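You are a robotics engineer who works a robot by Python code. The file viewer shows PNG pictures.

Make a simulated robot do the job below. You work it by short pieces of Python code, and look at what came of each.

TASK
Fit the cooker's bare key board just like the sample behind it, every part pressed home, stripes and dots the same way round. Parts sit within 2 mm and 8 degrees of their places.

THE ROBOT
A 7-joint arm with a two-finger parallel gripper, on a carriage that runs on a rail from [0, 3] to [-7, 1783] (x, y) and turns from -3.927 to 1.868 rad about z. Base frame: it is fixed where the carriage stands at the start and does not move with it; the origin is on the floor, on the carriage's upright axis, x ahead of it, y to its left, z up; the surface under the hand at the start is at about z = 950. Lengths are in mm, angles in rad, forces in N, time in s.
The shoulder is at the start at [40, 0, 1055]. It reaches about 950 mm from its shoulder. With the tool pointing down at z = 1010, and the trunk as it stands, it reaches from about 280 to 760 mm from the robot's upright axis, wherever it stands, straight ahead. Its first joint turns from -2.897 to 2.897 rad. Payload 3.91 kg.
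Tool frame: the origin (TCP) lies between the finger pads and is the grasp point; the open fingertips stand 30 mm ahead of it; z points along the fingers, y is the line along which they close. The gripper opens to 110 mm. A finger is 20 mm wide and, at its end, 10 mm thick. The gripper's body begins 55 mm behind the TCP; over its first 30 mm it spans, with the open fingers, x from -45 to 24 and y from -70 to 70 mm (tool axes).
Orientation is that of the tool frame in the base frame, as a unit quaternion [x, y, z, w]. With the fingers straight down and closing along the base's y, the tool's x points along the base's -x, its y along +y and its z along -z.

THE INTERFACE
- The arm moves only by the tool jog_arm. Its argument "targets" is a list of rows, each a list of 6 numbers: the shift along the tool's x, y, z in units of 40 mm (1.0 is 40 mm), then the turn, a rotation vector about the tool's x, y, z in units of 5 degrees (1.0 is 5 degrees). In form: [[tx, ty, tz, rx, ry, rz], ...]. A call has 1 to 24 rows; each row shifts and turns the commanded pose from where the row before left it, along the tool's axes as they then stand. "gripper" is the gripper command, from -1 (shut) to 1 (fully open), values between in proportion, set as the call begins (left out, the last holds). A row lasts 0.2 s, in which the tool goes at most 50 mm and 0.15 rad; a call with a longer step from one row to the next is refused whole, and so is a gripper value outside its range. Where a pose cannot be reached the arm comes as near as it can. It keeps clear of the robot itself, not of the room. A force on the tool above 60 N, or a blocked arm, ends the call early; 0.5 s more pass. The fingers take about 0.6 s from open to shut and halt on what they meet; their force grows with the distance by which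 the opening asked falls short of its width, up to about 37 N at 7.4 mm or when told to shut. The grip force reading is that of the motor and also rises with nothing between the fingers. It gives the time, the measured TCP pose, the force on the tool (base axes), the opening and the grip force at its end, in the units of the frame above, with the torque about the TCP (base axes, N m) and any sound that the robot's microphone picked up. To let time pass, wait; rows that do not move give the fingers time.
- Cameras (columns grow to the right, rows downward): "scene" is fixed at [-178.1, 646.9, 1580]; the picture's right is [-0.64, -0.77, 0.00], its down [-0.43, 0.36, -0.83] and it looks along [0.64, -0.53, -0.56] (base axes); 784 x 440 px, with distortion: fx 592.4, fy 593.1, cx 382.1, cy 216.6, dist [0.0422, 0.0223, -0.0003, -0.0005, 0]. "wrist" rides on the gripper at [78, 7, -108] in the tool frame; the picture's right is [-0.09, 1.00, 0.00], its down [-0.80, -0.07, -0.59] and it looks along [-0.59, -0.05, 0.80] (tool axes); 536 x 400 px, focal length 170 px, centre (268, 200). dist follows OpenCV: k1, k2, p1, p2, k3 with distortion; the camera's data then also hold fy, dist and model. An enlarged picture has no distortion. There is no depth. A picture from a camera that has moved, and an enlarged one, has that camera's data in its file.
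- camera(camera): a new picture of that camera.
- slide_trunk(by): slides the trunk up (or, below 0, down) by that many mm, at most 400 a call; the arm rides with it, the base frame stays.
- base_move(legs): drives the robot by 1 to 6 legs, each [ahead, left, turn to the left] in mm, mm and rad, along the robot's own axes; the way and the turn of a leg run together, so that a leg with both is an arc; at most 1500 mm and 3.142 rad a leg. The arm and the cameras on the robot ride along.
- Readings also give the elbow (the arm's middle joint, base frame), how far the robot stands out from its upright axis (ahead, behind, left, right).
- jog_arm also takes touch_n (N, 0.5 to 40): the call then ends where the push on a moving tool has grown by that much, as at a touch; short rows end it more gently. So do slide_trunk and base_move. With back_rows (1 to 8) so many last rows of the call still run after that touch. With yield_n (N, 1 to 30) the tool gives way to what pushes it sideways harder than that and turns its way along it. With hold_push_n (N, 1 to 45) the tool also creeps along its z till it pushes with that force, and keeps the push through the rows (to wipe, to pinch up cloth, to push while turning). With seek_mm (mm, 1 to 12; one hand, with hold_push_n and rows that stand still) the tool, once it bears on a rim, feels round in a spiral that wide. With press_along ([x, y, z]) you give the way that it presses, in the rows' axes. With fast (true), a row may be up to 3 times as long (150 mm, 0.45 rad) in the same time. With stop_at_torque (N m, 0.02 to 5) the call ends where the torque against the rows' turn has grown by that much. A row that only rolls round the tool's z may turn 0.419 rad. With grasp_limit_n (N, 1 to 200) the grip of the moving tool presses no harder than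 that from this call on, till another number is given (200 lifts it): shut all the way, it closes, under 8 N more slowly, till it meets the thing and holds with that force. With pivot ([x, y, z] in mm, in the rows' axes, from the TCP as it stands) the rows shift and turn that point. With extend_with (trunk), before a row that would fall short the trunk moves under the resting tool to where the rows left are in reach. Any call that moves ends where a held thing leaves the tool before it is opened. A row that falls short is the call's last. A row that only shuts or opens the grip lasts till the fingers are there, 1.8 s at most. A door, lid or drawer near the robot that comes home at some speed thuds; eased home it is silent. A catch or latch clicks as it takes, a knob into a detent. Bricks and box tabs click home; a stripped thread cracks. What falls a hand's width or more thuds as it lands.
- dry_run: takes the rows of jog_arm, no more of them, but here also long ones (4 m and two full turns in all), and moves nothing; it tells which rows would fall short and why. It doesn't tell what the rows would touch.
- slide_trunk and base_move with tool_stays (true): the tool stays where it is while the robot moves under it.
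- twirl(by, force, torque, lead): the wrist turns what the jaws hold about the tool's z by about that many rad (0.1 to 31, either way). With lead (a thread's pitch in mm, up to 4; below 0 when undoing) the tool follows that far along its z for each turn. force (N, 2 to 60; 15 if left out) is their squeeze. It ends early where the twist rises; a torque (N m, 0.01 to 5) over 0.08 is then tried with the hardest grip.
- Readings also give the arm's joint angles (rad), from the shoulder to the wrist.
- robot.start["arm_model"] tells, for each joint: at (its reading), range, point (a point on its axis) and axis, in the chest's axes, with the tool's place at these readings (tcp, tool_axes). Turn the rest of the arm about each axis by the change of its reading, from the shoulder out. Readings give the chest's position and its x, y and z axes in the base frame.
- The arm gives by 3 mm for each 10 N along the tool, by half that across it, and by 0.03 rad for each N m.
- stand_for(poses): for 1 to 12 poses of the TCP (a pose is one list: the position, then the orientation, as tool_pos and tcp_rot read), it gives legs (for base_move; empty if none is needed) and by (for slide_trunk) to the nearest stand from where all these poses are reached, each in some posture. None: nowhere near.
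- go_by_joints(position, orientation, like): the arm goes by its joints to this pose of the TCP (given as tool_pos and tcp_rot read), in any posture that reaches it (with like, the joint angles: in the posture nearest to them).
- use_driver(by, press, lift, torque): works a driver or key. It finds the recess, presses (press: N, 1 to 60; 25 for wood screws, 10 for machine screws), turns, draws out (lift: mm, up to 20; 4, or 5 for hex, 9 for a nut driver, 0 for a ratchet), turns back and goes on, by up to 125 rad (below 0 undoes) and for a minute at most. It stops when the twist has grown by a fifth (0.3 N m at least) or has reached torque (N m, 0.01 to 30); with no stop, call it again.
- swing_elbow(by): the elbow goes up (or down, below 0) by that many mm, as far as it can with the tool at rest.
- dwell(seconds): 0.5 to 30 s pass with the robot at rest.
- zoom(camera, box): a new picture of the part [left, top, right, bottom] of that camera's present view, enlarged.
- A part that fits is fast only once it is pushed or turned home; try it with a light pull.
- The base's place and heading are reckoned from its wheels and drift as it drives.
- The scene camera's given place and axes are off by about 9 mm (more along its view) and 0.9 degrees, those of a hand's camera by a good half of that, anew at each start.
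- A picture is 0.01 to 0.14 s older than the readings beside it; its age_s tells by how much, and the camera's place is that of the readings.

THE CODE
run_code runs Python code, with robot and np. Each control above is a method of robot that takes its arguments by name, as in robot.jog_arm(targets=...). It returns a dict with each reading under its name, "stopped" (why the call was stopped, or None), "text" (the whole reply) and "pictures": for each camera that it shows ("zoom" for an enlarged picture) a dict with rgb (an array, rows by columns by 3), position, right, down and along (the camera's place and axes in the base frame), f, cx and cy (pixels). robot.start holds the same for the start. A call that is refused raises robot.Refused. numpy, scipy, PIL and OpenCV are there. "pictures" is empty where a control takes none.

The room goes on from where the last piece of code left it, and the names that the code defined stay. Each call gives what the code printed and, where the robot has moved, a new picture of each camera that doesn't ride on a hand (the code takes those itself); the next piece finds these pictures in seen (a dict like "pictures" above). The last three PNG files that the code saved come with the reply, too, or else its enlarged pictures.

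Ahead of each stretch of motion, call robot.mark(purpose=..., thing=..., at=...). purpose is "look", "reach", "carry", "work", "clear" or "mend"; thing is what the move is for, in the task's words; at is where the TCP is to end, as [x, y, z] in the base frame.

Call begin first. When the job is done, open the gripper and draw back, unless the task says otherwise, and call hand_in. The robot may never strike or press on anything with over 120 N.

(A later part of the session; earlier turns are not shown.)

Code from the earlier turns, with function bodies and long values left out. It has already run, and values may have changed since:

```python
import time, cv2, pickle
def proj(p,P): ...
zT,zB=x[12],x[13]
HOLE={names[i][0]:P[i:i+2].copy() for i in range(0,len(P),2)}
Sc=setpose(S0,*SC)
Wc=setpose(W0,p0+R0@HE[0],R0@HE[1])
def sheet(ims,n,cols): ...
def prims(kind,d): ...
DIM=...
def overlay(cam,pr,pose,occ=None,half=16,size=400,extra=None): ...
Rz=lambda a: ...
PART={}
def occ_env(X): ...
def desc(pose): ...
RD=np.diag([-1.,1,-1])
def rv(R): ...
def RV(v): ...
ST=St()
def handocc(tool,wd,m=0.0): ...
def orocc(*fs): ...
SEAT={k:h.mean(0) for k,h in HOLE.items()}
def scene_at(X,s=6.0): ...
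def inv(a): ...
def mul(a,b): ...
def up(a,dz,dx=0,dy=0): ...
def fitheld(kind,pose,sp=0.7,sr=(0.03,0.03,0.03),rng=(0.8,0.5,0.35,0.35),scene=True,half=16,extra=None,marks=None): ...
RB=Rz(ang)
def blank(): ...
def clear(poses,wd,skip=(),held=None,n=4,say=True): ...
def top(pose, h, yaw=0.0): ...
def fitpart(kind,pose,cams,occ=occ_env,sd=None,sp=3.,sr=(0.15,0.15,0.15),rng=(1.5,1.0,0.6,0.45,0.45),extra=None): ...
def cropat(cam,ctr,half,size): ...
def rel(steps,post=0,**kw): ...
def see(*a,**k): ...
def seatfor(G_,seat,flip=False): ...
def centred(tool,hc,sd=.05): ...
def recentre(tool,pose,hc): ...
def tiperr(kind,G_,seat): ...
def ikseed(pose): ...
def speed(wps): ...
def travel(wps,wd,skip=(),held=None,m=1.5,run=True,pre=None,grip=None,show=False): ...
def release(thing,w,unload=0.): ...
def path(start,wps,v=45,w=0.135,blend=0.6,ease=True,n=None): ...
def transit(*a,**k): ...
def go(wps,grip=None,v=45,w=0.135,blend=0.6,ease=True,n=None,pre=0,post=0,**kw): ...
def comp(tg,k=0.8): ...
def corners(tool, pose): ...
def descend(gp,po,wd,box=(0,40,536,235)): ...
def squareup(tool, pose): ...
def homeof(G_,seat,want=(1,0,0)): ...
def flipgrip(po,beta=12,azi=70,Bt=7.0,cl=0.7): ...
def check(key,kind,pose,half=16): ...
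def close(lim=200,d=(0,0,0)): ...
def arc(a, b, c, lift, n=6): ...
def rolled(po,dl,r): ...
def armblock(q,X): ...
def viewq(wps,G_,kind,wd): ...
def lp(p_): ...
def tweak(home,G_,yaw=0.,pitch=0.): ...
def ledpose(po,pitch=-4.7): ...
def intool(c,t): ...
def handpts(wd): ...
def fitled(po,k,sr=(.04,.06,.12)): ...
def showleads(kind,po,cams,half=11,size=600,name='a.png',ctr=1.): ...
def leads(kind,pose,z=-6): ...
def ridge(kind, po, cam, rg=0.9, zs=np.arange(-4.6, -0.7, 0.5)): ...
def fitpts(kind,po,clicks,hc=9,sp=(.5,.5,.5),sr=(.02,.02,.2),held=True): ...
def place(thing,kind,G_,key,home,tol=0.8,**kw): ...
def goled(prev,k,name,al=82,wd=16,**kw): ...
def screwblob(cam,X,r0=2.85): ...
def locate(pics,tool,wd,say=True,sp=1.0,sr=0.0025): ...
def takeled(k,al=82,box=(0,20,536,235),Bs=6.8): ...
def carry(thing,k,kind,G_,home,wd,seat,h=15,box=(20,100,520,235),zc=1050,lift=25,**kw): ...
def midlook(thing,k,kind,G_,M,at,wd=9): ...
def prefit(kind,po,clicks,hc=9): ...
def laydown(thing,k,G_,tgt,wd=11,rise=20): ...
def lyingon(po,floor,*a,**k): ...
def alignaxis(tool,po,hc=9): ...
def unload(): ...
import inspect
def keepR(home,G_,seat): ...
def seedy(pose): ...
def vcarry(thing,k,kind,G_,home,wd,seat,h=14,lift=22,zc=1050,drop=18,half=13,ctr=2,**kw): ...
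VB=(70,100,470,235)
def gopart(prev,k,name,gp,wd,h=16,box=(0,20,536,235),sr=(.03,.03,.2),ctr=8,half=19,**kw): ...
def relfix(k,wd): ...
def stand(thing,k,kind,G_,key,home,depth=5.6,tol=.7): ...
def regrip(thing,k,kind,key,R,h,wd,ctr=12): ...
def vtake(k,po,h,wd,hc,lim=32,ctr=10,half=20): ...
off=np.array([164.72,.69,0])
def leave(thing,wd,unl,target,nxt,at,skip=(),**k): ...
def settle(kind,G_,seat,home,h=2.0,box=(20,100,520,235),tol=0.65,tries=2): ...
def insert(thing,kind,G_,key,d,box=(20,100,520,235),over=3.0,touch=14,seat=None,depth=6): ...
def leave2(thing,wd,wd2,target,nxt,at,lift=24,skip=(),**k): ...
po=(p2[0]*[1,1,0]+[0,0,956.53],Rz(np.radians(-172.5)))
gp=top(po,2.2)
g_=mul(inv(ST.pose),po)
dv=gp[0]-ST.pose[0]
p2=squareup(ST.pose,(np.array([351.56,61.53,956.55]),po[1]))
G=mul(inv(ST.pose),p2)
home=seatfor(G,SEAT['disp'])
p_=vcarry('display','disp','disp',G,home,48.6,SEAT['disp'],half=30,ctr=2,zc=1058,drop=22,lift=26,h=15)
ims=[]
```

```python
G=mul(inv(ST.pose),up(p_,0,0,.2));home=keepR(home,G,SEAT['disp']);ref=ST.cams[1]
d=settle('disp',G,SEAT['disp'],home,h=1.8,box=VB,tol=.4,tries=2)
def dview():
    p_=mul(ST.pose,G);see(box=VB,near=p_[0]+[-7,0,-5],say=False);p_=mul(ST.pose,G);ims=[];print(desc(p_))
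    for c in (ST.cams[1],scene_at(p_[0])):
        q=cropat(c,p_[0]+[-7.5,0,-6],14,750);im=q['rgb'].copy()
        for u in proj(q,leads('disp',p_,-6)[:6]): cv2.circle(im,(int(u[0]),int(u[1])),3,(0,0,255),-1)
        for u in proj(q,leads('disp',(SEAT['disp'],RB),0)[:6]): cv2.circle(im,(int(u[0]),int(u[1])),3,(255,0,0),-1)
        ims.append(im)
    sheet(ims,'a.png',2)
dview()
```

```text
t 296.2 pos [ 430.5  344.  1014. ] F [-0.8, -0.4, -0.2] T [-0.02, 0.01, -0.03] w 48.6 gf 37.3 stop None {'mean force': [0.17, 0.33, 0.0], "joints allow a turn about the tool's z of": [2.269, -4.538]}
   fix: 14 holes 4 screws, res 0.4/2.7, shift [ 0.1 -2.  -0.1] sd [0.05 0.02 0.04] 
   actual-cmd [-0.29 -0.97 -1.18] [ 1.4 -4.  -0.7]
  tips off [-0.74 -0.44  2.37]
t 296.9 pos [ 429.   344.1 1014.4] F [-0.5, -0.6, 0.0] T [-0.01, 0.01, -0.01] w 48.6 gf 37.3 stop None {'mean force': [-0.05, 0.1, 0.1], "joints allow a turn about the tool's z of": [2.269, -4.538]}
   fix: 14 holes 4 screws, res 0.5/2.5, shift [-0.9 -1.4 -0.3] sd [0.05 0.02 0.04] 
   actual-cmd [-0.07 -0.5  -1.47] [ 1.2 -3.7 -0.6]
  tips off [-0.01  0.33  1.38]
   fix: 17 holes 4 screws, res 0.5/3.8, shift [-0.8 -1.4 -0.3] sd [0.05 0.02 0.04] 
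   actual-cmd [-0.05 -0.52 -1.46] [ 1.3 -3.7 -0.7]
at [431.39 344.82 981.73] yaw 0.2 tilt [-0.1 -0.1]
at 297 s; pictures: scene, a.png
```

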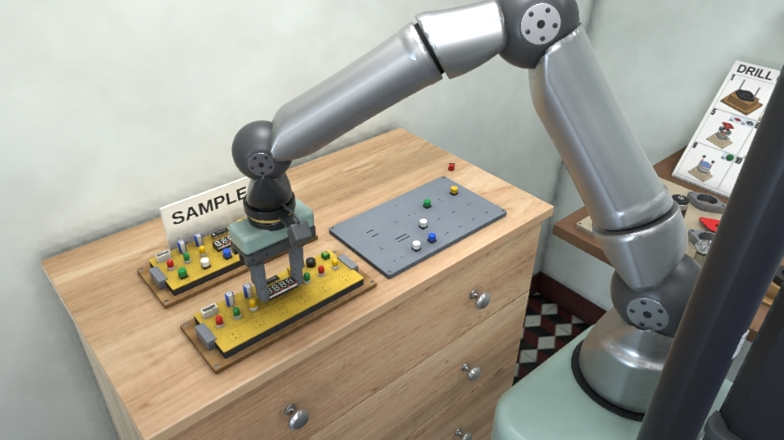

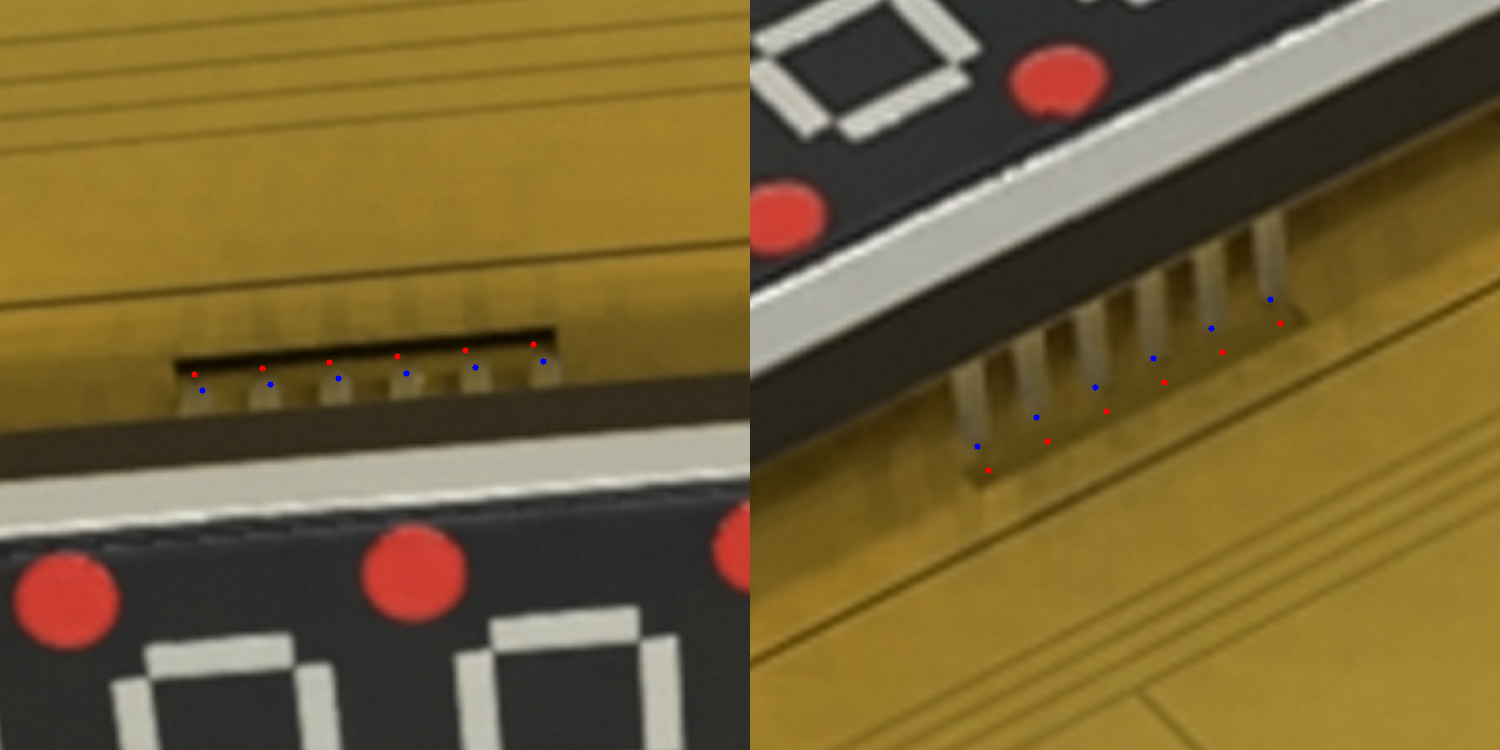

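```python
d=tiperr('disp',G,SEAT['disp'])
r,p_=insert('display','disp',G,'disp',d,box=VB,over=4.2,touch=16)
sheet([overlay(c,prims('disp',DIM['disp']),p_,orocc(occ_env,handocc(ST.pose,48.6)),half=30,size=600) for c in(ST.cams[1],scene_at(p_[0]))],'a.png',2)
```

```text
t 298.7 pos [ 431.4  343.9 1005.6] F [2.0, -1.2, 8.9] T [-0.11, -0.06, 0.0] w 48.6 gf 37.3 stop None {'mean force': [1.45, -1.2, 9.38], "joints allow a turn about the tool's z of": [3.142, -4.538], 'heard': 'snap'}
   fix: 15 holes 2 screws, res 0.5/4.5, shift [-0.7 -1.  -0.2] sd [0.04 0.02 0.04] 
   actual-cmd [-0.28 -0.07  2.72] [-2.6 -7.6  0. ]
  seat off [-0.11  0.44 -0.02] at [431.29 344.94 974.32] yaw 0.3 tilt [-0.4  0.2] snap
at 299 s; pictures: scene, a.png
```

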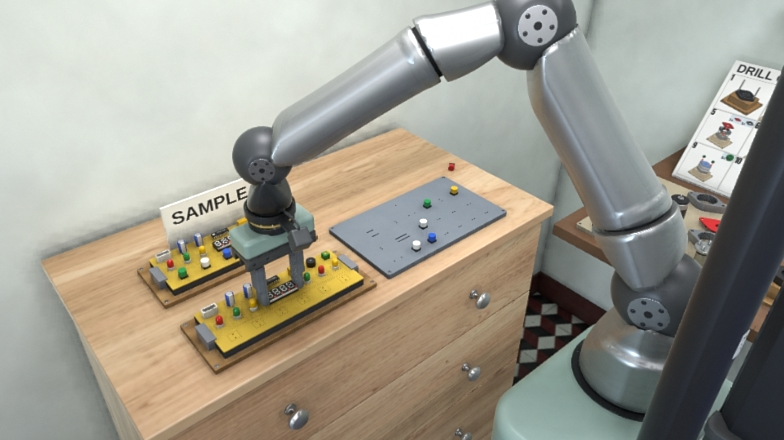

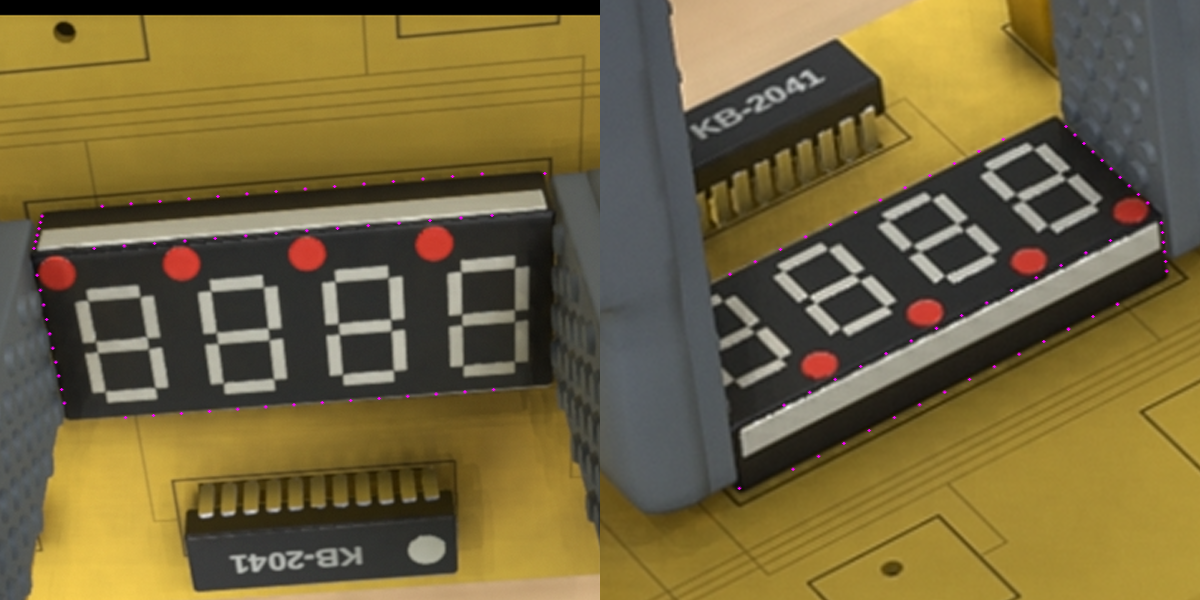

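```python
PART['disp']=['disp',(SEAT['disp'].copy(),RB)];ST.done.append('disp')
def gobtn(prev,wd,k,name,chk=None,wd2=19,lift=22,**kw):
    po=PART[k][1];po=(po[0]*[1,1,0]+[0,0,zT+.05],Rz(np.arctan2(po[1][1,0],po[1][0,0])));gp=top(po,4.9)
    if abs(wd-wd2)>3: okk=leave2(prev,wd,wd2,up(gp,13),name,gp[0],lift=lift,zc=1050,drop=16,**kw)
    else: okk=leave(prev,wd2,unload()+.2,up(gp,13),name,gp[0],lift=lift,zc=1050,drop=16,**kw)
    if not okk: blank();return None
    see(near=po[0]+[0,0,7]);sc=scene_at(po[0]);oc=orocc(occ_env,handocc(ST.pose,wd2,.5))
    pr,p2,d_,e=fitpart('btn',po,[ST.cams[1],sc],oc,sp=(.5,.5,.05),sr=(.003,.003,.04),rng=(.8,.5,.4));print(desc(p2),(p2[0]-po[0]).round(2))
    ims=[overlay(c,pr,p2,oc,half=16) for c in(ST.cams[1],sc)]
    if chk: ims.append(check(*chk))
    sheet(ims,'a.png',len(ims));return p2
po=gobtn('display',53.5,'gbtn','green button',chk=('disp','disp',PART['disp'][1],32),lift=24)
```

```text
clear: finger-disp 1.7@0, finger-board 3.3@0, finger-yelA 3.8@0, finger-grnB 4.5@0
clear: finger-disp 18.4@0, finger-capB 22.1@0, finger-film 24.7@0, finger-yelA 25.5@0
w 0.135 max joint step [0.08 0.05 0.03 0.05 0.02 0.04 0.1 ] end q [ 0.42  0.3   0.48  1.98 -0.17  0.9   0.15]
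clear: finger-gbtn 5.1@35, finger-tray 18.0@35, finger-disp 20.6@0, finger-grnB 21.6@3
12 rows; every row is in reach
t 300.3 pos [ 431.   345.4 1031.9] F [0.1, 0.0, -0.4] T [-0.01, 0.0, -0.01] w 53.9 gf 0.1 stop None {"joints allow a turn about the tool's z of": [2.269, -4.538]}
t 303.1 pos [ 483.9   -1.4 1005.5] F [0.1, -1.1, 0.4] T [0.02, -0.02, -0.02] w 18.9 gf 0.0 stop None {'mean force': [0.49, 0.43, -0.32], "joints allow a turn about the tool's z of": [3.142, -4.014]}
q [0.433, 0.312, 0.496, 1.979, -0.187, 0.895, 0.154]
   fix: 17 holes 1 screws, res 0.4/4.5, shift [-0.9 -0.8 -0.3] sd [0.04 0.02 0.03] 
tool [ 482.48   -3.71 1005.39] off aim [ 0.94  0.61 -2.96] [0.0005 0.0008 0.0064]
   actual-cmd [ 0.94  0.61 -2.96] [0.5 0.8 6.4]
at [481.6   -4.2  960.53] yaw 0.1 tilt [ 0.1 -0.1] [0.05 0.12 0.08]
disp seated [ 0.01  0.25 -0.23] at [431.41 344.75 974.11] yaw -0.3 tilt [-1.   0.6]
at 303 s; pictures: scene, a.png
```

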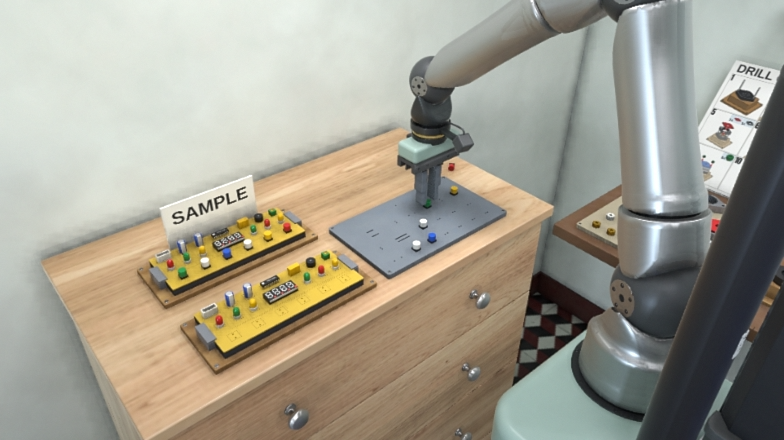

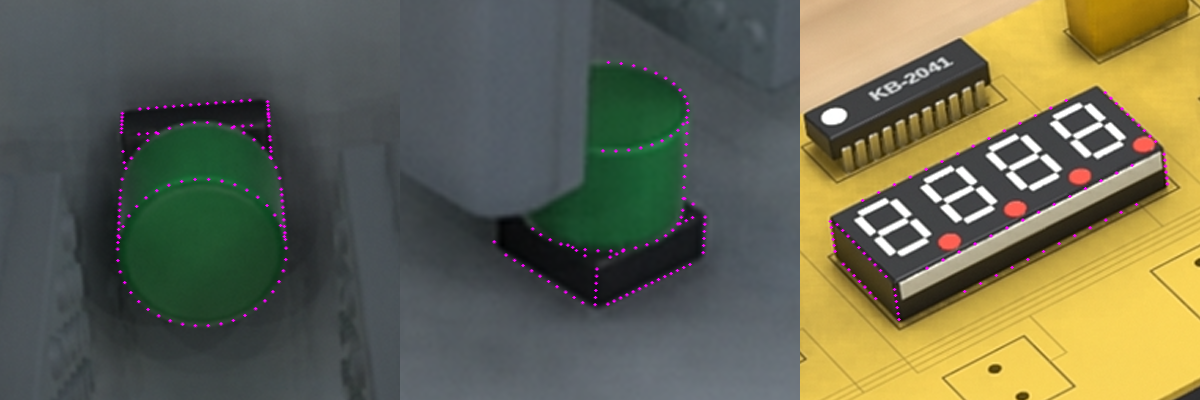

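```python
def btntake(k,name,po,key):
    global G,ref,home
    PART[k][1]=po;gp=top(po,4.9);go([comp(gp)],v=8,post=2);ST.aim=gp
    see(near=po[0]+[0,0,7],say=False);g_=mul(inv(ST.pose),po);print('part in tool',g_[0].round(2))
    if abs(g_[0][1])>1.0 or not 32.5<g_[0][2]<36.5 or abs(g_[0][0])>3: rel([.65*(gp[0]-ST.pose[0])],post=1)
    close(32);see(near=po[0]+[0,0,7],say=False)
    p2=fitheld('btn',recentre(ST.pose,po,9),sp=(.4,.4,.1),sr=(.006,.006,.03),extra=centred(ST.pose,9,.1),half=16);print((p2[0]-po[0]).round(2))
    G=mul(inv(ST.pose),p2);print(G[0].round(2),np.degrees(rv(G[1]@RD.T)).round(1));ref=ST.cams[1];ims0=ST.ims
    if not 11<ST.r['gripper_width']<13 or np.linalg.norm(p2[0]-po[0])>1.5: sheet(ims0,'a.png',2);return None
    home=seatfor(G,SEAT[key]);clear([up(home,h) for h in(15,6,0,-1)],19,skip=(k,))
    return vcarry(name,k,'btn',G,home,ST.r['gripper_width'],SEAT[key],half=14,ctr=2,zc=1052,drop=16,lift=22,h=14)
p_=btntake('gbtn','green button',po,'B1')
```

```text
t 304.2 pos [480.4  -6.3 996.5] F [-0.4, 0.1, -0.9] T [0.02, 0.0, 0.03] w 18.9 gf 0.1 stop None {'mean force': [-0.07, 0.21, -0.06], "joints allow a turn about the tool's z of": [3.142, -4.014]}
   fix: 15 holes 0 screws, res 0.3/1.0, shift [-0.9 -1.1  0.1] sd [0.03 0.02 0.02] 
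   actual-cmd [ 0.82  0.03 -1.93] [-0.5  0.6  0.4]
part in tool [ 0.05  0.48 35.34]
t 304.8 pos [481.8  -4.7 995.9] F [0.4, -0.4, -0.3] T [0.03, -0.01, 0.04] w 11.3 gf 29.0 stop None {'mean force': [0.0, 0.42, 0.27], "joints allow a turn about the tool's z of": [3.142, -4.014]}
   fix: 19 holes 0 screws, res 0.3/1.3, shift [-0.9 -1.1  0.1] sd [0.02 0.02 0.03] 
   actual-cmd [ 0.87  0.08 -1.88] [-0.6  1.6  0.5]
btn at [481.66  -4.56 960.74] yaw 0.4 tilt [-0.2 -0.4] moved [0.06 0.01 0.2 ] [ 0.3 -0.3  0.4] 0.004 [58, 46]
[ 0.06 -0.36  0.2 ]
[ 0.01  0.08 35.19] [-0.4 -0.3 -0.5]
clear: finger-clampL 2.0@3, finger-board 4.0@3, finger-grnA 15.6@3, finger-redB 15.9@3
w 0.135 max joint step [0.1  0.07 0.03 0.08 0.04 0.03 0.11] end q [-0.47  0.63  0.63  1.49 -0.39  1.16  1.17]
clear: held-table 7.3@0, held-board 7.7@44, finger-redB 17.2@44, finger-clampL 17.2@44
15 rows; every row is in reach
t 308.3 pos [ 398.4  441.2 1023.6] F [-0.4, -0.1, 0.2] T [0.0, 0.0, -0.01] w 11.3 gf 29.5 stop None {'mean force': [-0.11, 0.04, -0.07], "joints allow a turn about the tool's z of": [2.094, -4.538]}
q [-0.49, 0.627, 0.597, 1.484, -0.368, 1.159, 1.155]
   fix: 14 holes 1 screws, res 0.4/1.5, shift [-0.3 -0.8 -0.5] sd [0.12 0.02 0.09] 
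tool [ 399.16  440.14 1023.22] off aim [-0.05  0.75 -0.36] [-0.0039  0.0032 -0.0002]
   actual-cmd [-0.05  0.75 -0.36] [-3.9  3.2 -0.2]
tips [-0.18  0.59  7.69] True
at 308 s; pictures: scene, a.png
```

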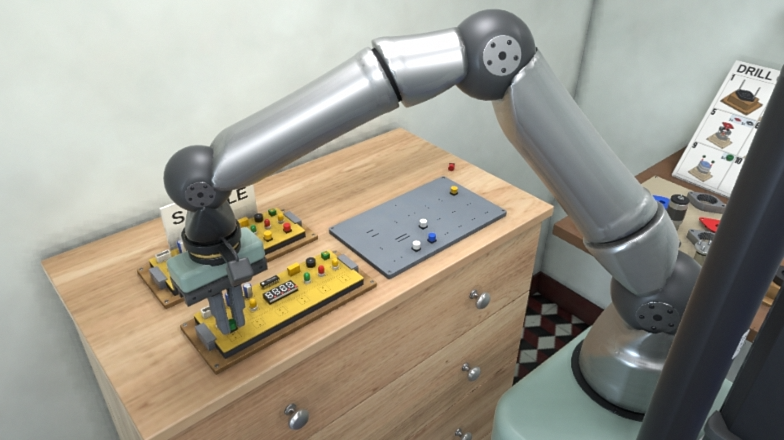

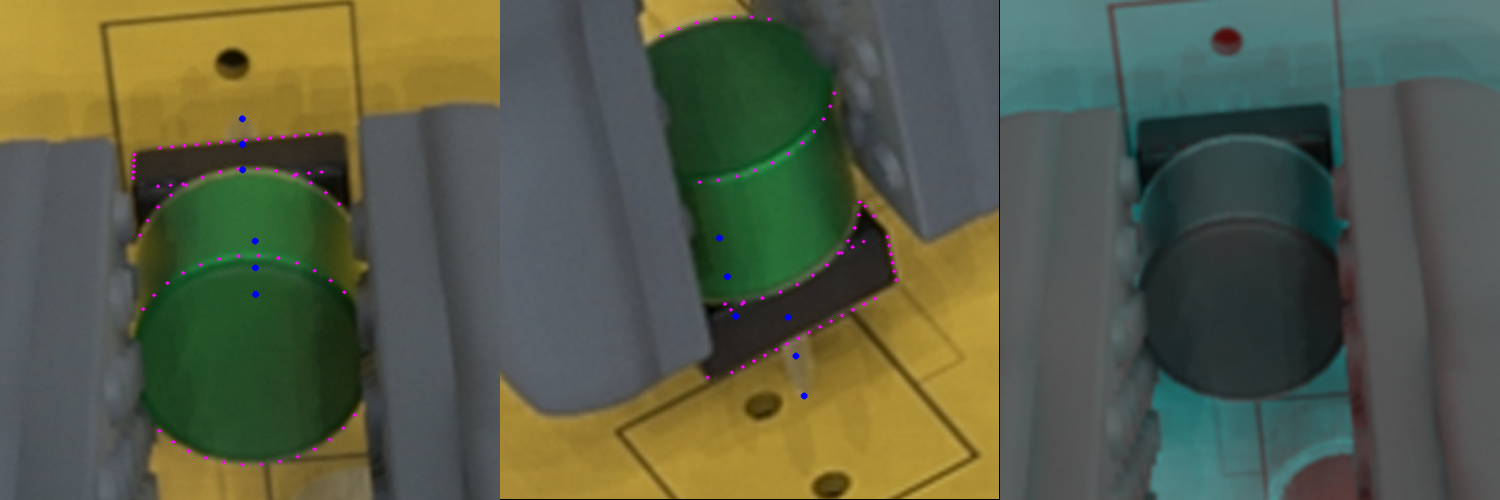

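```python
ref=ST.cams[1]
r,p_=place('green button','btn',G,'B1',home,over=3.8,box=VB,tol=.7)
```

```text
t 309.2 pos [ 398.2  436.8 1016.4] F [0.0, 0.9, 0.6] T [0.01, 0.0, -0.01] w 11.3 gf 29.6 stop None {'mean force': [-0.35, 0.08, 0.25], "joints allow a turn about the tool's z of": [2.793, -4.712]}
   fix: 10 holes 1 screws, res 0.3/0.9, shift [-0.7 -1.4 -0.1] sd [0.12 0.03 0.13] 
   actual-cmd [-0.86 -1.28 -0.91] [ 1.5 -2.2 -0.3]
  tips off [-0.67 -1.75  1.42]
t 309.9 pos [ 400.6  439.8 1017.2] F [0.5, -0.1, -0.7] T [-0.01, -0.04, -0.01] w 11.3 gf 29.0 stop None {'mean force': [0.31, -0.1, -0.27], "joints allow a turn about the tool's z of": [2.793, -4.538]}
   fix: 11 holes 1 screws, res 0.2/2.6, shift [-0.3 -1.2 -0.2] sd [0.11 0.03 0.1 ] 
   actual-cmd [-0.1  -1.12 -1.14] [ 1.  -1.2 -0.2]
  tips off [ 0.51 -0.39  1.28]
t 311.7 pos [ 399.6  437.5 1009.4] F [1.0, 1.4, 7.1] T [0.07, -0.02, -0.02] w 11.3 gf 29.7 stop None {'mean force': [1.05, 0.85, 5.61], "joints allow a turn about the tool's z of": [2.793, -4.712], 'heard': 'snap'}
   fix: 12 holes 1 screws, res 0.3/0.6, shift [-0.3 -1.5  0.1] sd [0.1  0.02 0.11] 
   actual-cmd [-0.35 -1.2   2.51] [ 5.3 -4.8 -0.8]
  seat off [ 0.06 -0.1  -0.16] at [399.1  439.1  974.18] yaw 0.2 tilt [-0.3 -0.4] snap
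at 312 s; pictures: scene, a.png
```

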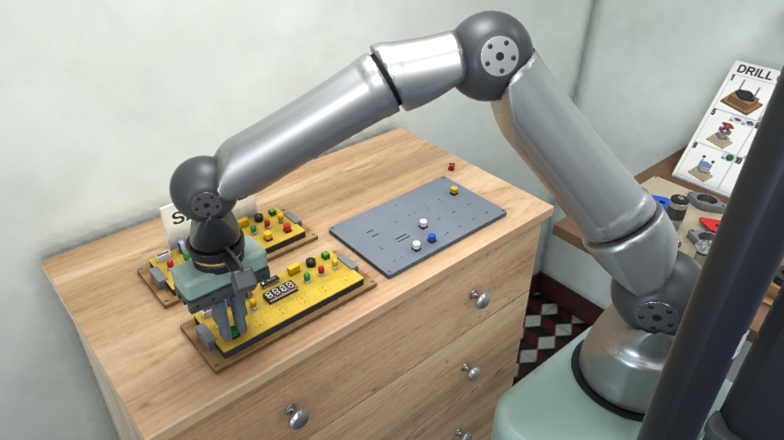

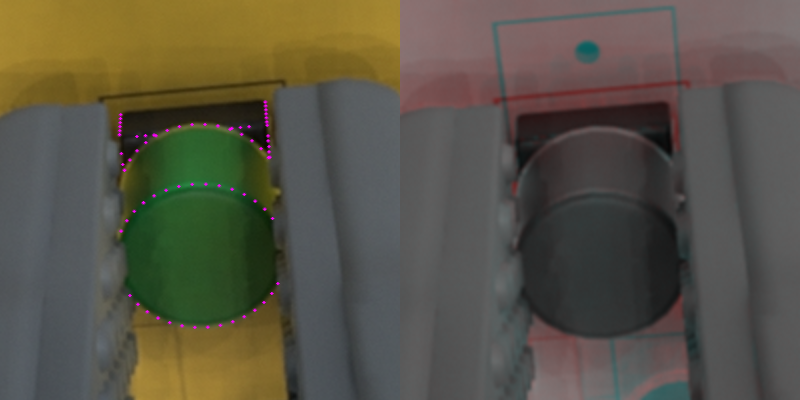

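```python
PART['gbtn']=['btn',(SEAT['B1'].copy(),RB)];ST.done.append('B1')
ims=[]
for X in(SEAT['B2']+off,SEAT['B4']+off,PART['wbtn1'][1][0],PART['wbtn2'][1][0]):
    q=cropat(Sc,X+[0,0,7],14,350);ims.append(q['rgb']);u=proj(q,X+[0,0,13.7]).astype(int);print(q['rgb'][u[1]-10:u[1]+10,u[0]-10:u[0]+10].mean((0,1)).round(0))
for X in(SEAT['B2']+off,SEAT['B4']+off,PART['wbtn1'][1][0],PART['wbtn2'][1][0]):
    q=cropat(Wc,X+[0,0,7],14,350);ims.append(q['rgb']);u=proj(q,X+[0,0,13.7]).astype(int);print(q['rgb'][u[1]-10:u[1]+10,u[0]-10:u[0]+10].mean((0,1)).round(0))
sheet(ims,'a.png',4)
```

```text
[254. 254. 254.]
[254. 254. 254.]
[254. 254. 254.]
[254. 254. 254.]
[247. 247. 241.]
[244. 244. 234.]
[254. 254. 254.]
[255. 254. 254.]
at 312 s; pictures: a.png
```

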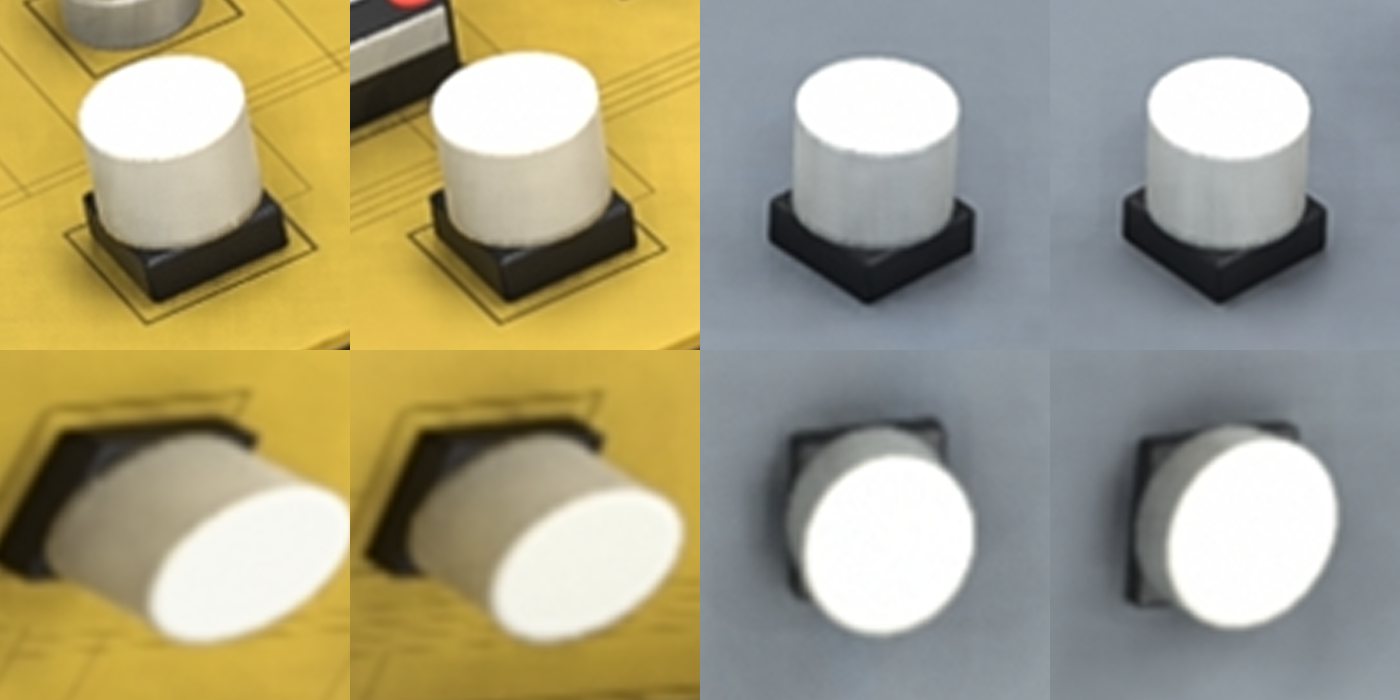

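```python
po=gobtn('green button',18,'wbtn2','white button',chk=('B1','btn',PART['gbtn'][1]),wd2=18)
```

```text
w 0.135 max joint step [0.1  0.08 0.04 0.1  0.05 0.06 0.13] end q [ 0.25  0.13  0.56  2.2  -0.09  0.83  0.37]
clear: finger-gbtn 1.7@0, finger-clampL 4.7@0, finger-wbtn2 4.8@35, finger-board 7.3@0
12 rows; every row is in reach
t 312.4 pos [ 399.2  439.8 1007.5] F [0.6, -0.3, 0.3] T [0.02, 0.01, -0.03] w 18.2 gf 0.2 stop None {'mean force': [-0.05, -0.09, 0.47], "joints allow a turn about the tool's z of": [2.793, -4.712]}
t 315.3 pos [ 395.1  101.4 1006.1] F [0.2, 0.6, 0.0] T [0.01, -0.01, 0.0] w 18.2 gf 0.1 stop None {'mean force': [0.09, 0.15, -0.08], "joints allow a turn about the tool's z of": [2.618, -4.363]}
q [0.187, 0.127, 0.489, 2.206, -0.077, 0.822, 0.354]
   fix: 21 holes 2 screws, res 0.2/1.5, shift [-0.3 -0.9 -0.5] sd [0.03 0.02 0.02] 
tool [ 395.74  100.8  1006.02] off aim [-1.12  1.05 -2.34] [0.0044 0.001  0.0014]
   actual-cmd [-1.12  1.05 -2.34] [4.4 1.  1.4]
at [396.86  99.79 960.56] yaw -0.0 tilt [ 0.2 -0. ] [-0.01  0.05  0.11]
B1 seated [ 0.04 -0.14 -0.12] at [399.08 439.06 974.23] yaw -0.5 tilt [-0.3 -0.2]
at 315 s; pictures: scene, a.png
```

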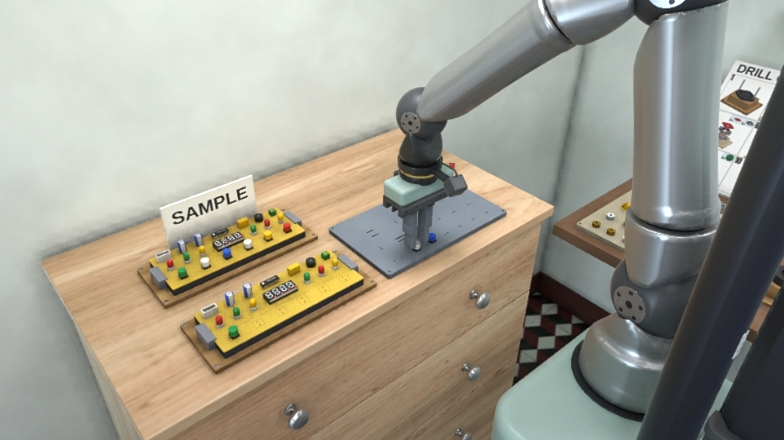

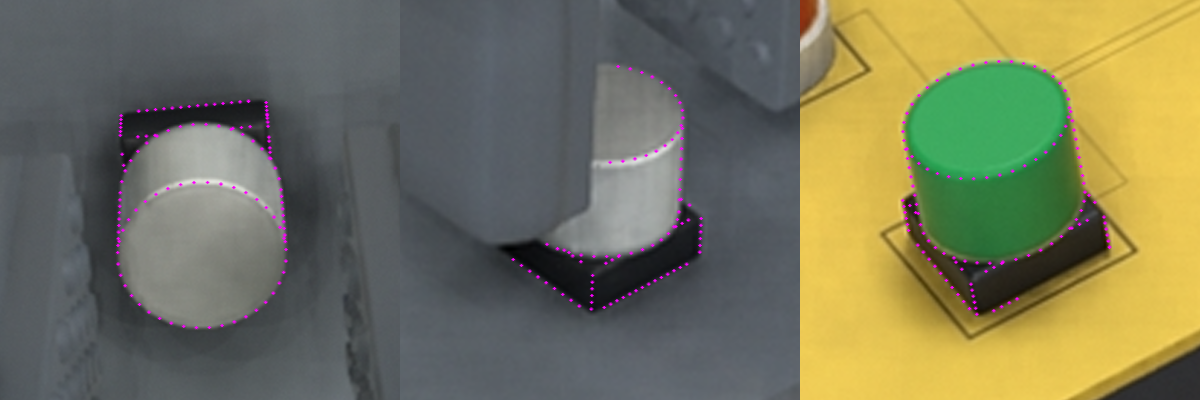

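```python
def comp(tg,k=(.45,.45,.75)):
    e=ST.pose[0]-ST.cmd[0];er=rv(ST.pose[1]@ST.cmd[1].T);return (tg[0]-np.array(k)*e,RV(-0.4*er)@tg[1])
p_=btntake('wbtn2','white button',po,'B2')
```

```text
t 316.4 pos [397.4  99.8 995.5] F [-0.4, -0.2, 0.0] T [-0.03, -0.02, 0.01] w 18.2 gf 0.0 stop None {'mean force': [0.12, -0.18, 0.33], "joints allow a turn about the tool's z of": [2.618, -4.363]}
   fix: 21 holes 2 screws, res 0.2/1.6, shift [-0.7 -0.7  0.2] sd [0.02 0.02 0.01] 
   actual-cmd [ 0.34  0.71 -1.36] [ 5.3  0.6 -2.2]
part in tool [ 0.84 -0.36 35.29]
t 317.0 pos [397.7 100.  995.9] F [-0.9, -0.5, 0.6] T [0.02, 0.0, -0.03] w 11.3 gf 29.0 stop None {'mean force': [-0.18, 0.2, 0.26], "joints allow a turn about the tool's z of": [2.618, -4.363]}
   fix: 21 holes 2 screws, res 0.3/1.6, shift [-0.9 -0.7 -0.2] sd [0.02 0.02 0.02] 
   actual-cmd [ 0.18  0.73 -1.8 ] [ 5.2  0.8 -2.2]
btn at [396.88 100.17 960.71] yaw 0.2 tilt [ 0.5 -0.2] moved [ 0.02 -0.02  0.15] [0.1 0.3 0.2] 0.004 [57, 48]
[0.02 0.38 0.15]
[ 0.65  0.   34.7 ] [ 0.   0.5 -0.3]
clear: finger-board 3.7@3, finger-gbtn 11.5@1, finger-yelA 14.6@2, finger-grnA 14.8@2
w 0.135 max joint step [0.09 0.08 0.04 0.09 0.05 0.05 0.11] end q [-0.41  0.54  0.6   1.62 -0.34  1.08  1.11]
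clear: held-table 7.1@0, held-board 7.8@35, finger-bbtn 13.3@2, finger-gbtn 16.2@35
12 rows; every row is in reach
t 319.9 pos [ 399.1  400.5 1020.9] F [1.1, -0.8, -0.2] T [0.0, 0.0, 0.0] w 11.3 gf 29.7 stop None {'mean force': [0.38, 0.02, 0.54], "joints allow a turn about the tool's z of": [2.094, -4.712]}
q [-0.394, 0.545, 0.62, 1.632, -0.358, 1.07, 1.117]
   fix: 13 holes 3 screws, res 0.3/1.6, shift [-0.8 -1.5 -0.8] sd [0.07 0.02 0.06] 
tool [ 398.67  400.53 1019.58] off aim [-0.87 -0.71 -3.51] [ 0.0037 -0.0037  0.0019]
   actual-cmd [-0.87 -0.71 -3.51] [ 3.7 -3.7  1.9]
tips [-0.72 -0.56  4.54] True
at 320 s; pictures: scene, a.png
```

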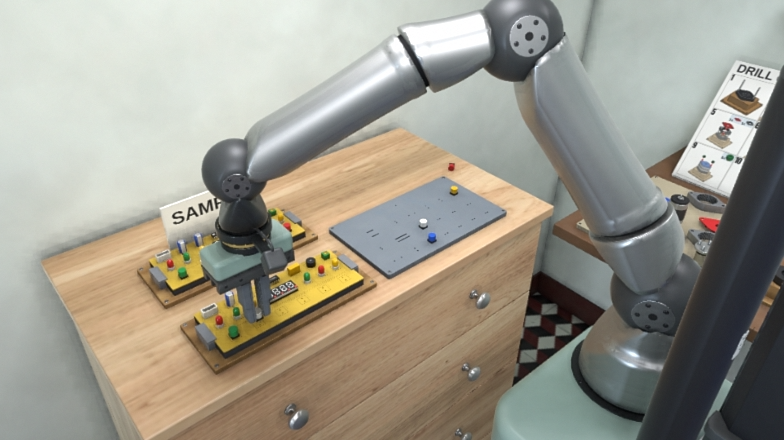

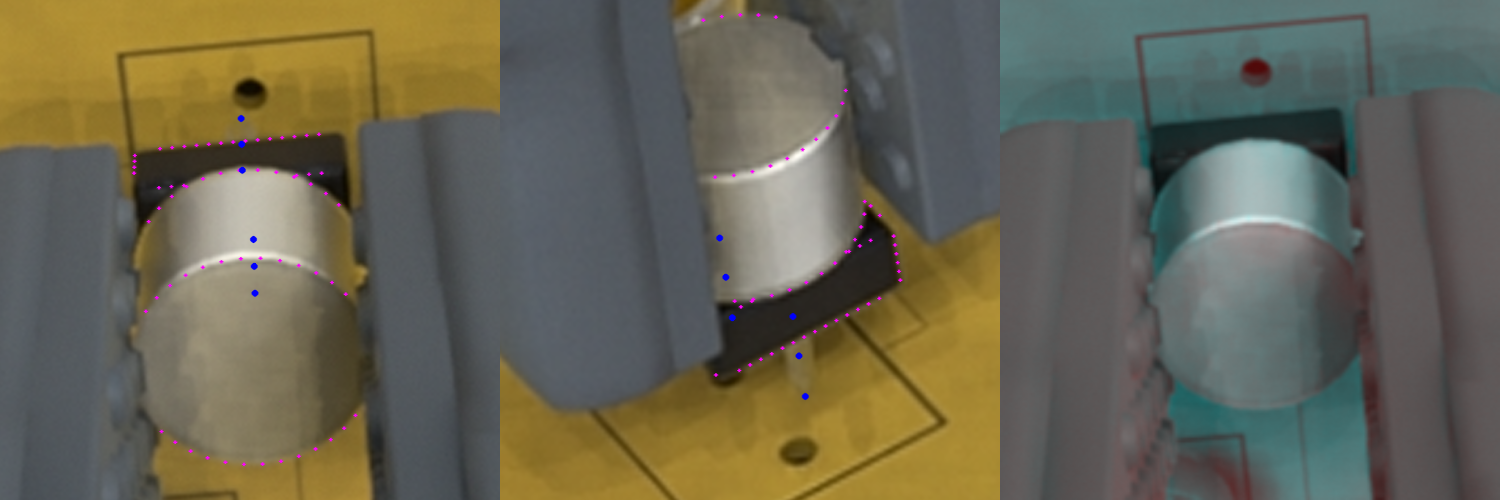

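```python
ref=ST.cams[1]
r,p_=place('white button','btn',G,'B2',home,over=3.8,box=VB,tol=.7)
```

```text
t 320.6 pos [ 398.   402.  1014.6] F [-0.2, 2.7, 0.4] T [0.08, -0.03, 0.02] w 11.3 gf 29.4 stop None {'mean force': [0.2, 0.78, 0.18], "joints allow a turn about the tool's z of": [2.094, -4.712]}
   fix: 8 holes 2 screws, res 0.3/0.8, shift [-1.1 -1.2 -0.6] sd [0.11 0.04 0.1 ] 
   actual-cmd [-1.18 -0.37 -3.45] [-0.3  2.1  3.1]
  tips off [-0.93 -0.12  1.23]
t 321.3 pos [ 399.3  400.8 1017.7] F [-0.3, 0.0, -1.2] T [0.0, -0.01, -0.01] w 11.3 gf 29.5 stop None {'mean force': [-0.21, 0.13, -0.33], "joints allow a turn about the tool's z of": [2.094, -4.712]}
   fix: 9 holes 2 screws, res 0.2/0.6, shift [-0.9 -1.5 -1. ] sd [0.08 0.03 0.09] 
   actual-cmd [-1.78 -0.72 -2.78] [-2.5  1.7  2.6]
  tips off [-0.86 -0.48  2.17]
t 322.0 pos [ 400.4  401.4 1017.2] F [0.0, -0.2, 0.1] T [-0.01, -0.03, 0.01] w 11.3 gf 29.5 stop None {'mean force': [0.23, -0.12, -0.13], "joints allow a turn about the tool's z of": [2.094, -4.712]}
   fix: 9 holes 2 screws, res 0.3/1.1, shift [-0.5 -1.5 -1.1] sd [0.11 0.03 0.09] 
   actual-cmd [-0.93 -0.84 -2.08] [-1.6  2.5  2.5]
  tips off [ 0.56 -0.22  2.2 ]
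t 323.8 pos [ 399.8  401.6 1008.4] F [-0.2, -0.8, 9.8] T [-0.08, 0.04, 0.03] w 11.3 gf 29.5 stop None {'mean force': [-0.54, -1.19, 9.37], "joints allow a turn about the tool's z of": [2.967, -4.712], 'heard': 'snap'}
   fix: 10 holes 2 screws, res 0.2/1.0, shift [-0.4 -2.3 -0.9] sd [0.09 0.02 0.09] 
   actual-cmd [-0.66 -0.88  1.52] [-0.   0.6  2.5]
  seat off [ 0.58 -0.06 -0.2 ] at [399.76 401.21 974.15] yaw 0.3 tilt [0.1 0.1] snap
at 324 s; pictures: scene, a.png
```

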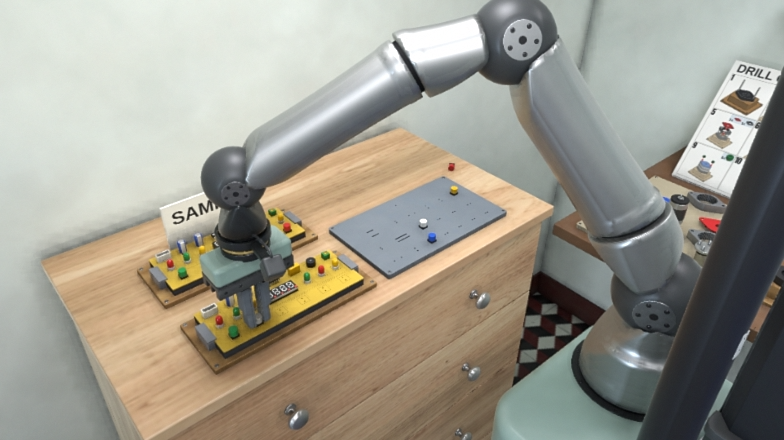

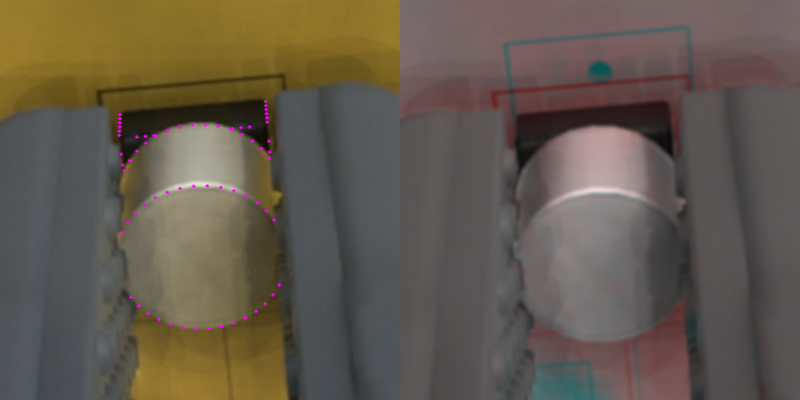

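```python
PART['wbtn2']=['btn',(SEAT['B2'].copy(),RB)];ST.done.append('B2');ST.cmd=up(ST.cmd,-1.8,-.4,-.3)
po=gobtn('white button',18,'bbtn','blue button',chk=('B2','btn',PART['wbtn2'][1]),wd2=18)
```

```text
w 0.135 max joint step [0.09 0.07 0.04 0.09 0.04 0.05 0.13] end q [ 0.3   0.1   0.5   2.23 -0.07  0.83  0.24]
clear: finger-wbtn2 2.1@0, finger-bbtn 4.8@35, finger-board 7.4@0, finger-gbtn 11.5@0
12 rows; every row is in reach
t 324.5 pos [ 399.6  401.6 1008.1] F [0.0, -0.4, 0.1] T [-0.02, 0.0, -0.02] w 18.3 gf 0.1 stop None {'mean force': [-0.32, -0.17, -0.32], "joints allow a turn about the tool's z of": [2.967, -4.712]}
t 327.4 pos [ 396.2   62.5 1008.1] F [1.5, -0.7, 0.9] T [0.03, 0.07, -0.03] w 18.3 gf 0.1 stop None {'mean force': [0.16, -0.27, 0.17], "joints allow a turn about the tool's z of": [2.793, -3.316]}
q [0.234, 0.101, 0.431, 2.225, -0.058, 0.827, 0.225]
   fix: 20 holes 2 screws, res 0.3/1.5, shift [-0.6 -0.8 -0.6] sd [0.04 0.02 0.03] 
tool [ 396.22   63.52 1007.93] off aim [-0.71  0.16 -0.43] [-0.0008  0.0027  0.0037]
   actual-cmd [-0.71  0.16 -0.43] [-0.8  2.7  3.7]
at [397.07  63.37 960.5 ] yaw 0.2 tilt [ 0.1 -0. ] [0.15 0.   0.04]
B2 seated [0.25 0.06 0.4 ] at [399.43 401.33 974.74] yaw -0.6 tilt [-1.1  0.3]
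at 327 s; pictures: scene, a.png
```

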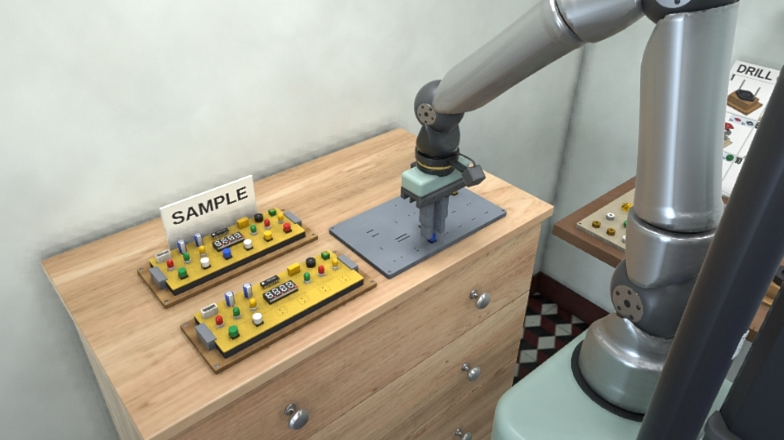

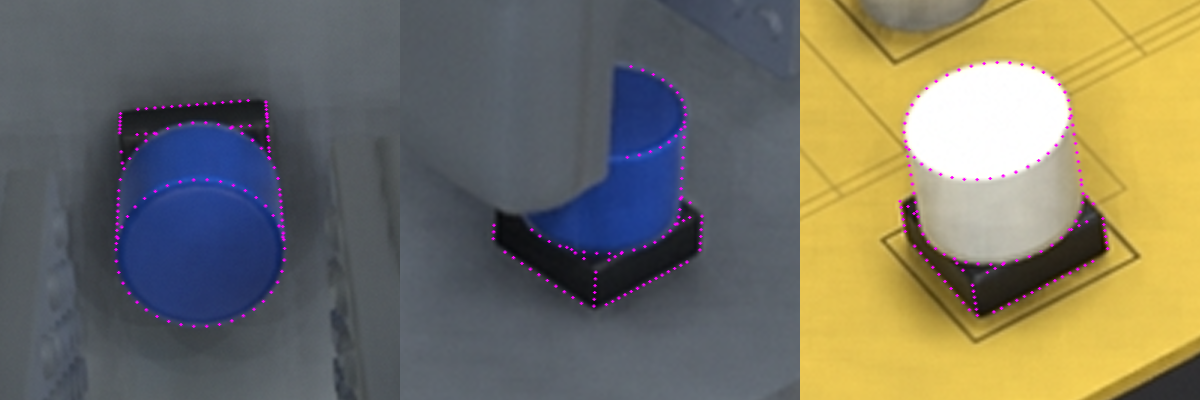

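```python
p_=btntake('bbtn','blue button',po,'B3')
```

```text
t 328.5 pos [398.2  62.5 994.8] F [-0.7, -0.5, 0.6] T [-0.01, -0.01, -0.01] w 18.3 gf 0.0 stop None {'mean force': [0.07, -0.5, -0.16], "joints allow a turn about the tool's z of": [2.793, -4.363]}
   fix: 20 holes 3 screws, res 0.3/2.4, shift [-1.1 -1.1 -1.3] sd [0.03 0.02 0.02] 
   actual-cmd [ 0.06 -0.38 -0.56] [-1.   2.9 -1. ]
part in tool [ 0.32  0.48 34.66]
t 329.3 pos [397.6  62.9 995.3] F [0.4, -0.1, -0.2] T [0.04, 0.0, 0.01] w 11.0 gf 31.3 stop None {'mean force': [-0.21, -0.1, 0.19], "joints allow a turn about the tool's z of": [2.793, -4.363]}
   fix: 20 holes 3 screws, res 0.3/2.0, shift [-1.1 -1.  -1.2] sd [0.03 0.02 0.03] 
   actual-cmd [ 0.08 -0.35 -0.47] [-1.1  3.1 -0.8]
btn at [397.14  62.91 960.65] yaw 0.3 tilt [-0.1 -0.1] moved [ 0.07 -0.07  0.16] [ 0.1 -0.2  0.1] 0.002 [57, 44]
[ 0.07 -0.45  0.16]
[ 0.27 -0.   34.6 ] [-0.1 -0.2 -0.3]
at 329 s; pictures: scene, a.png
```

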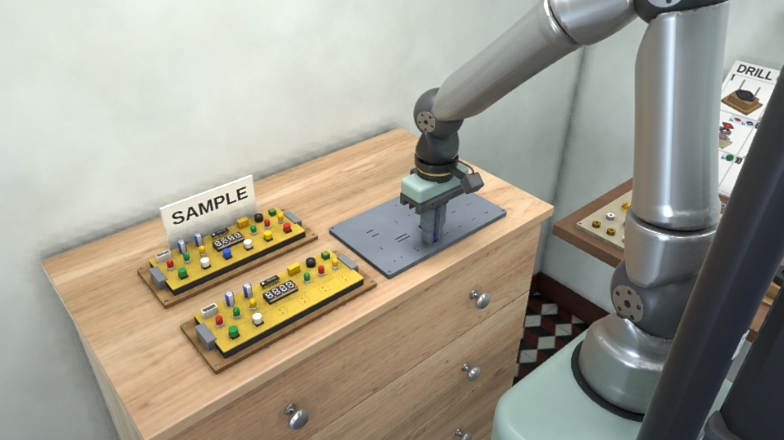

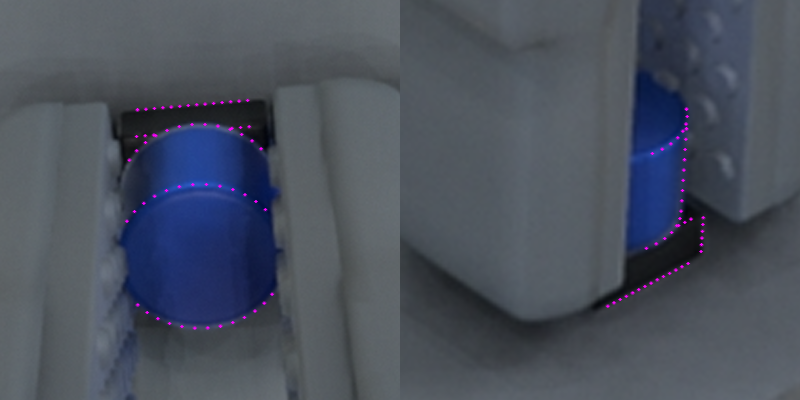

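```python
exec(inspect.getsource(btntake).replace("11<ST","10.3<ST"))
home=seatfor(G,SEAT['B3']);clear([up(home,h) for h in(15,6,0,-1)],19,skip=('bbtn',))
p_=vcarry('blue button','bbtn','btn',G,home,11.0,SEAT['B3'],half=14,ctr=2,zc=1052,drop=16,lift=22,h=14)
```

```text
clear: finger-board 3.6@3, finger-wbtn2 11.5@3, finger-disp 11.8@3, finger-yelA 16.3@3
w 0.135 max joint step [0.09 0.07 0.04 0.08 0.05 0.05 0.12] end q [-0.34  0.47  0.6   1.72 -0.3   1.04  1.03]
clear: held-table 5.8@0, held-board 7.8@35, finger-disp 15.3@35, finger-wbtn2 16.3@35
12 rows; every row is in reach
t 332.4 pos [ 400.1  362.8 1022.9] F [0.1, -0.4, 0.3] T [-0.02, -0.02, -0.03] w 11.0 gf 30.9 stop None {'mean force': [0.58, -0.18, -0.21], "joints allow a turn about the tool's z of": [2.269, -4.712]}
q [-0.323, 0.478, 0.611, 1.719, -0.309, 1.044, 1.042]
   fix: 13 holes 4 screws, res 0.3/1.7, shift [-0.8 -0.9 -0.8] sd [0.06 0.02 0.06] 
tool [ 400.72  362.57 1022.58] off aim [ 0.99 -0.85 -0.41] [ 0.0019 -0.0028 -0.0039]
   actual-cmd [ 0.99 -0.85 -0.41] [ 1.9 -2.8 -3.9]
tips [ 1.11 -0.77  7.64] True
at 332 s; pictures: scene, a.png
```

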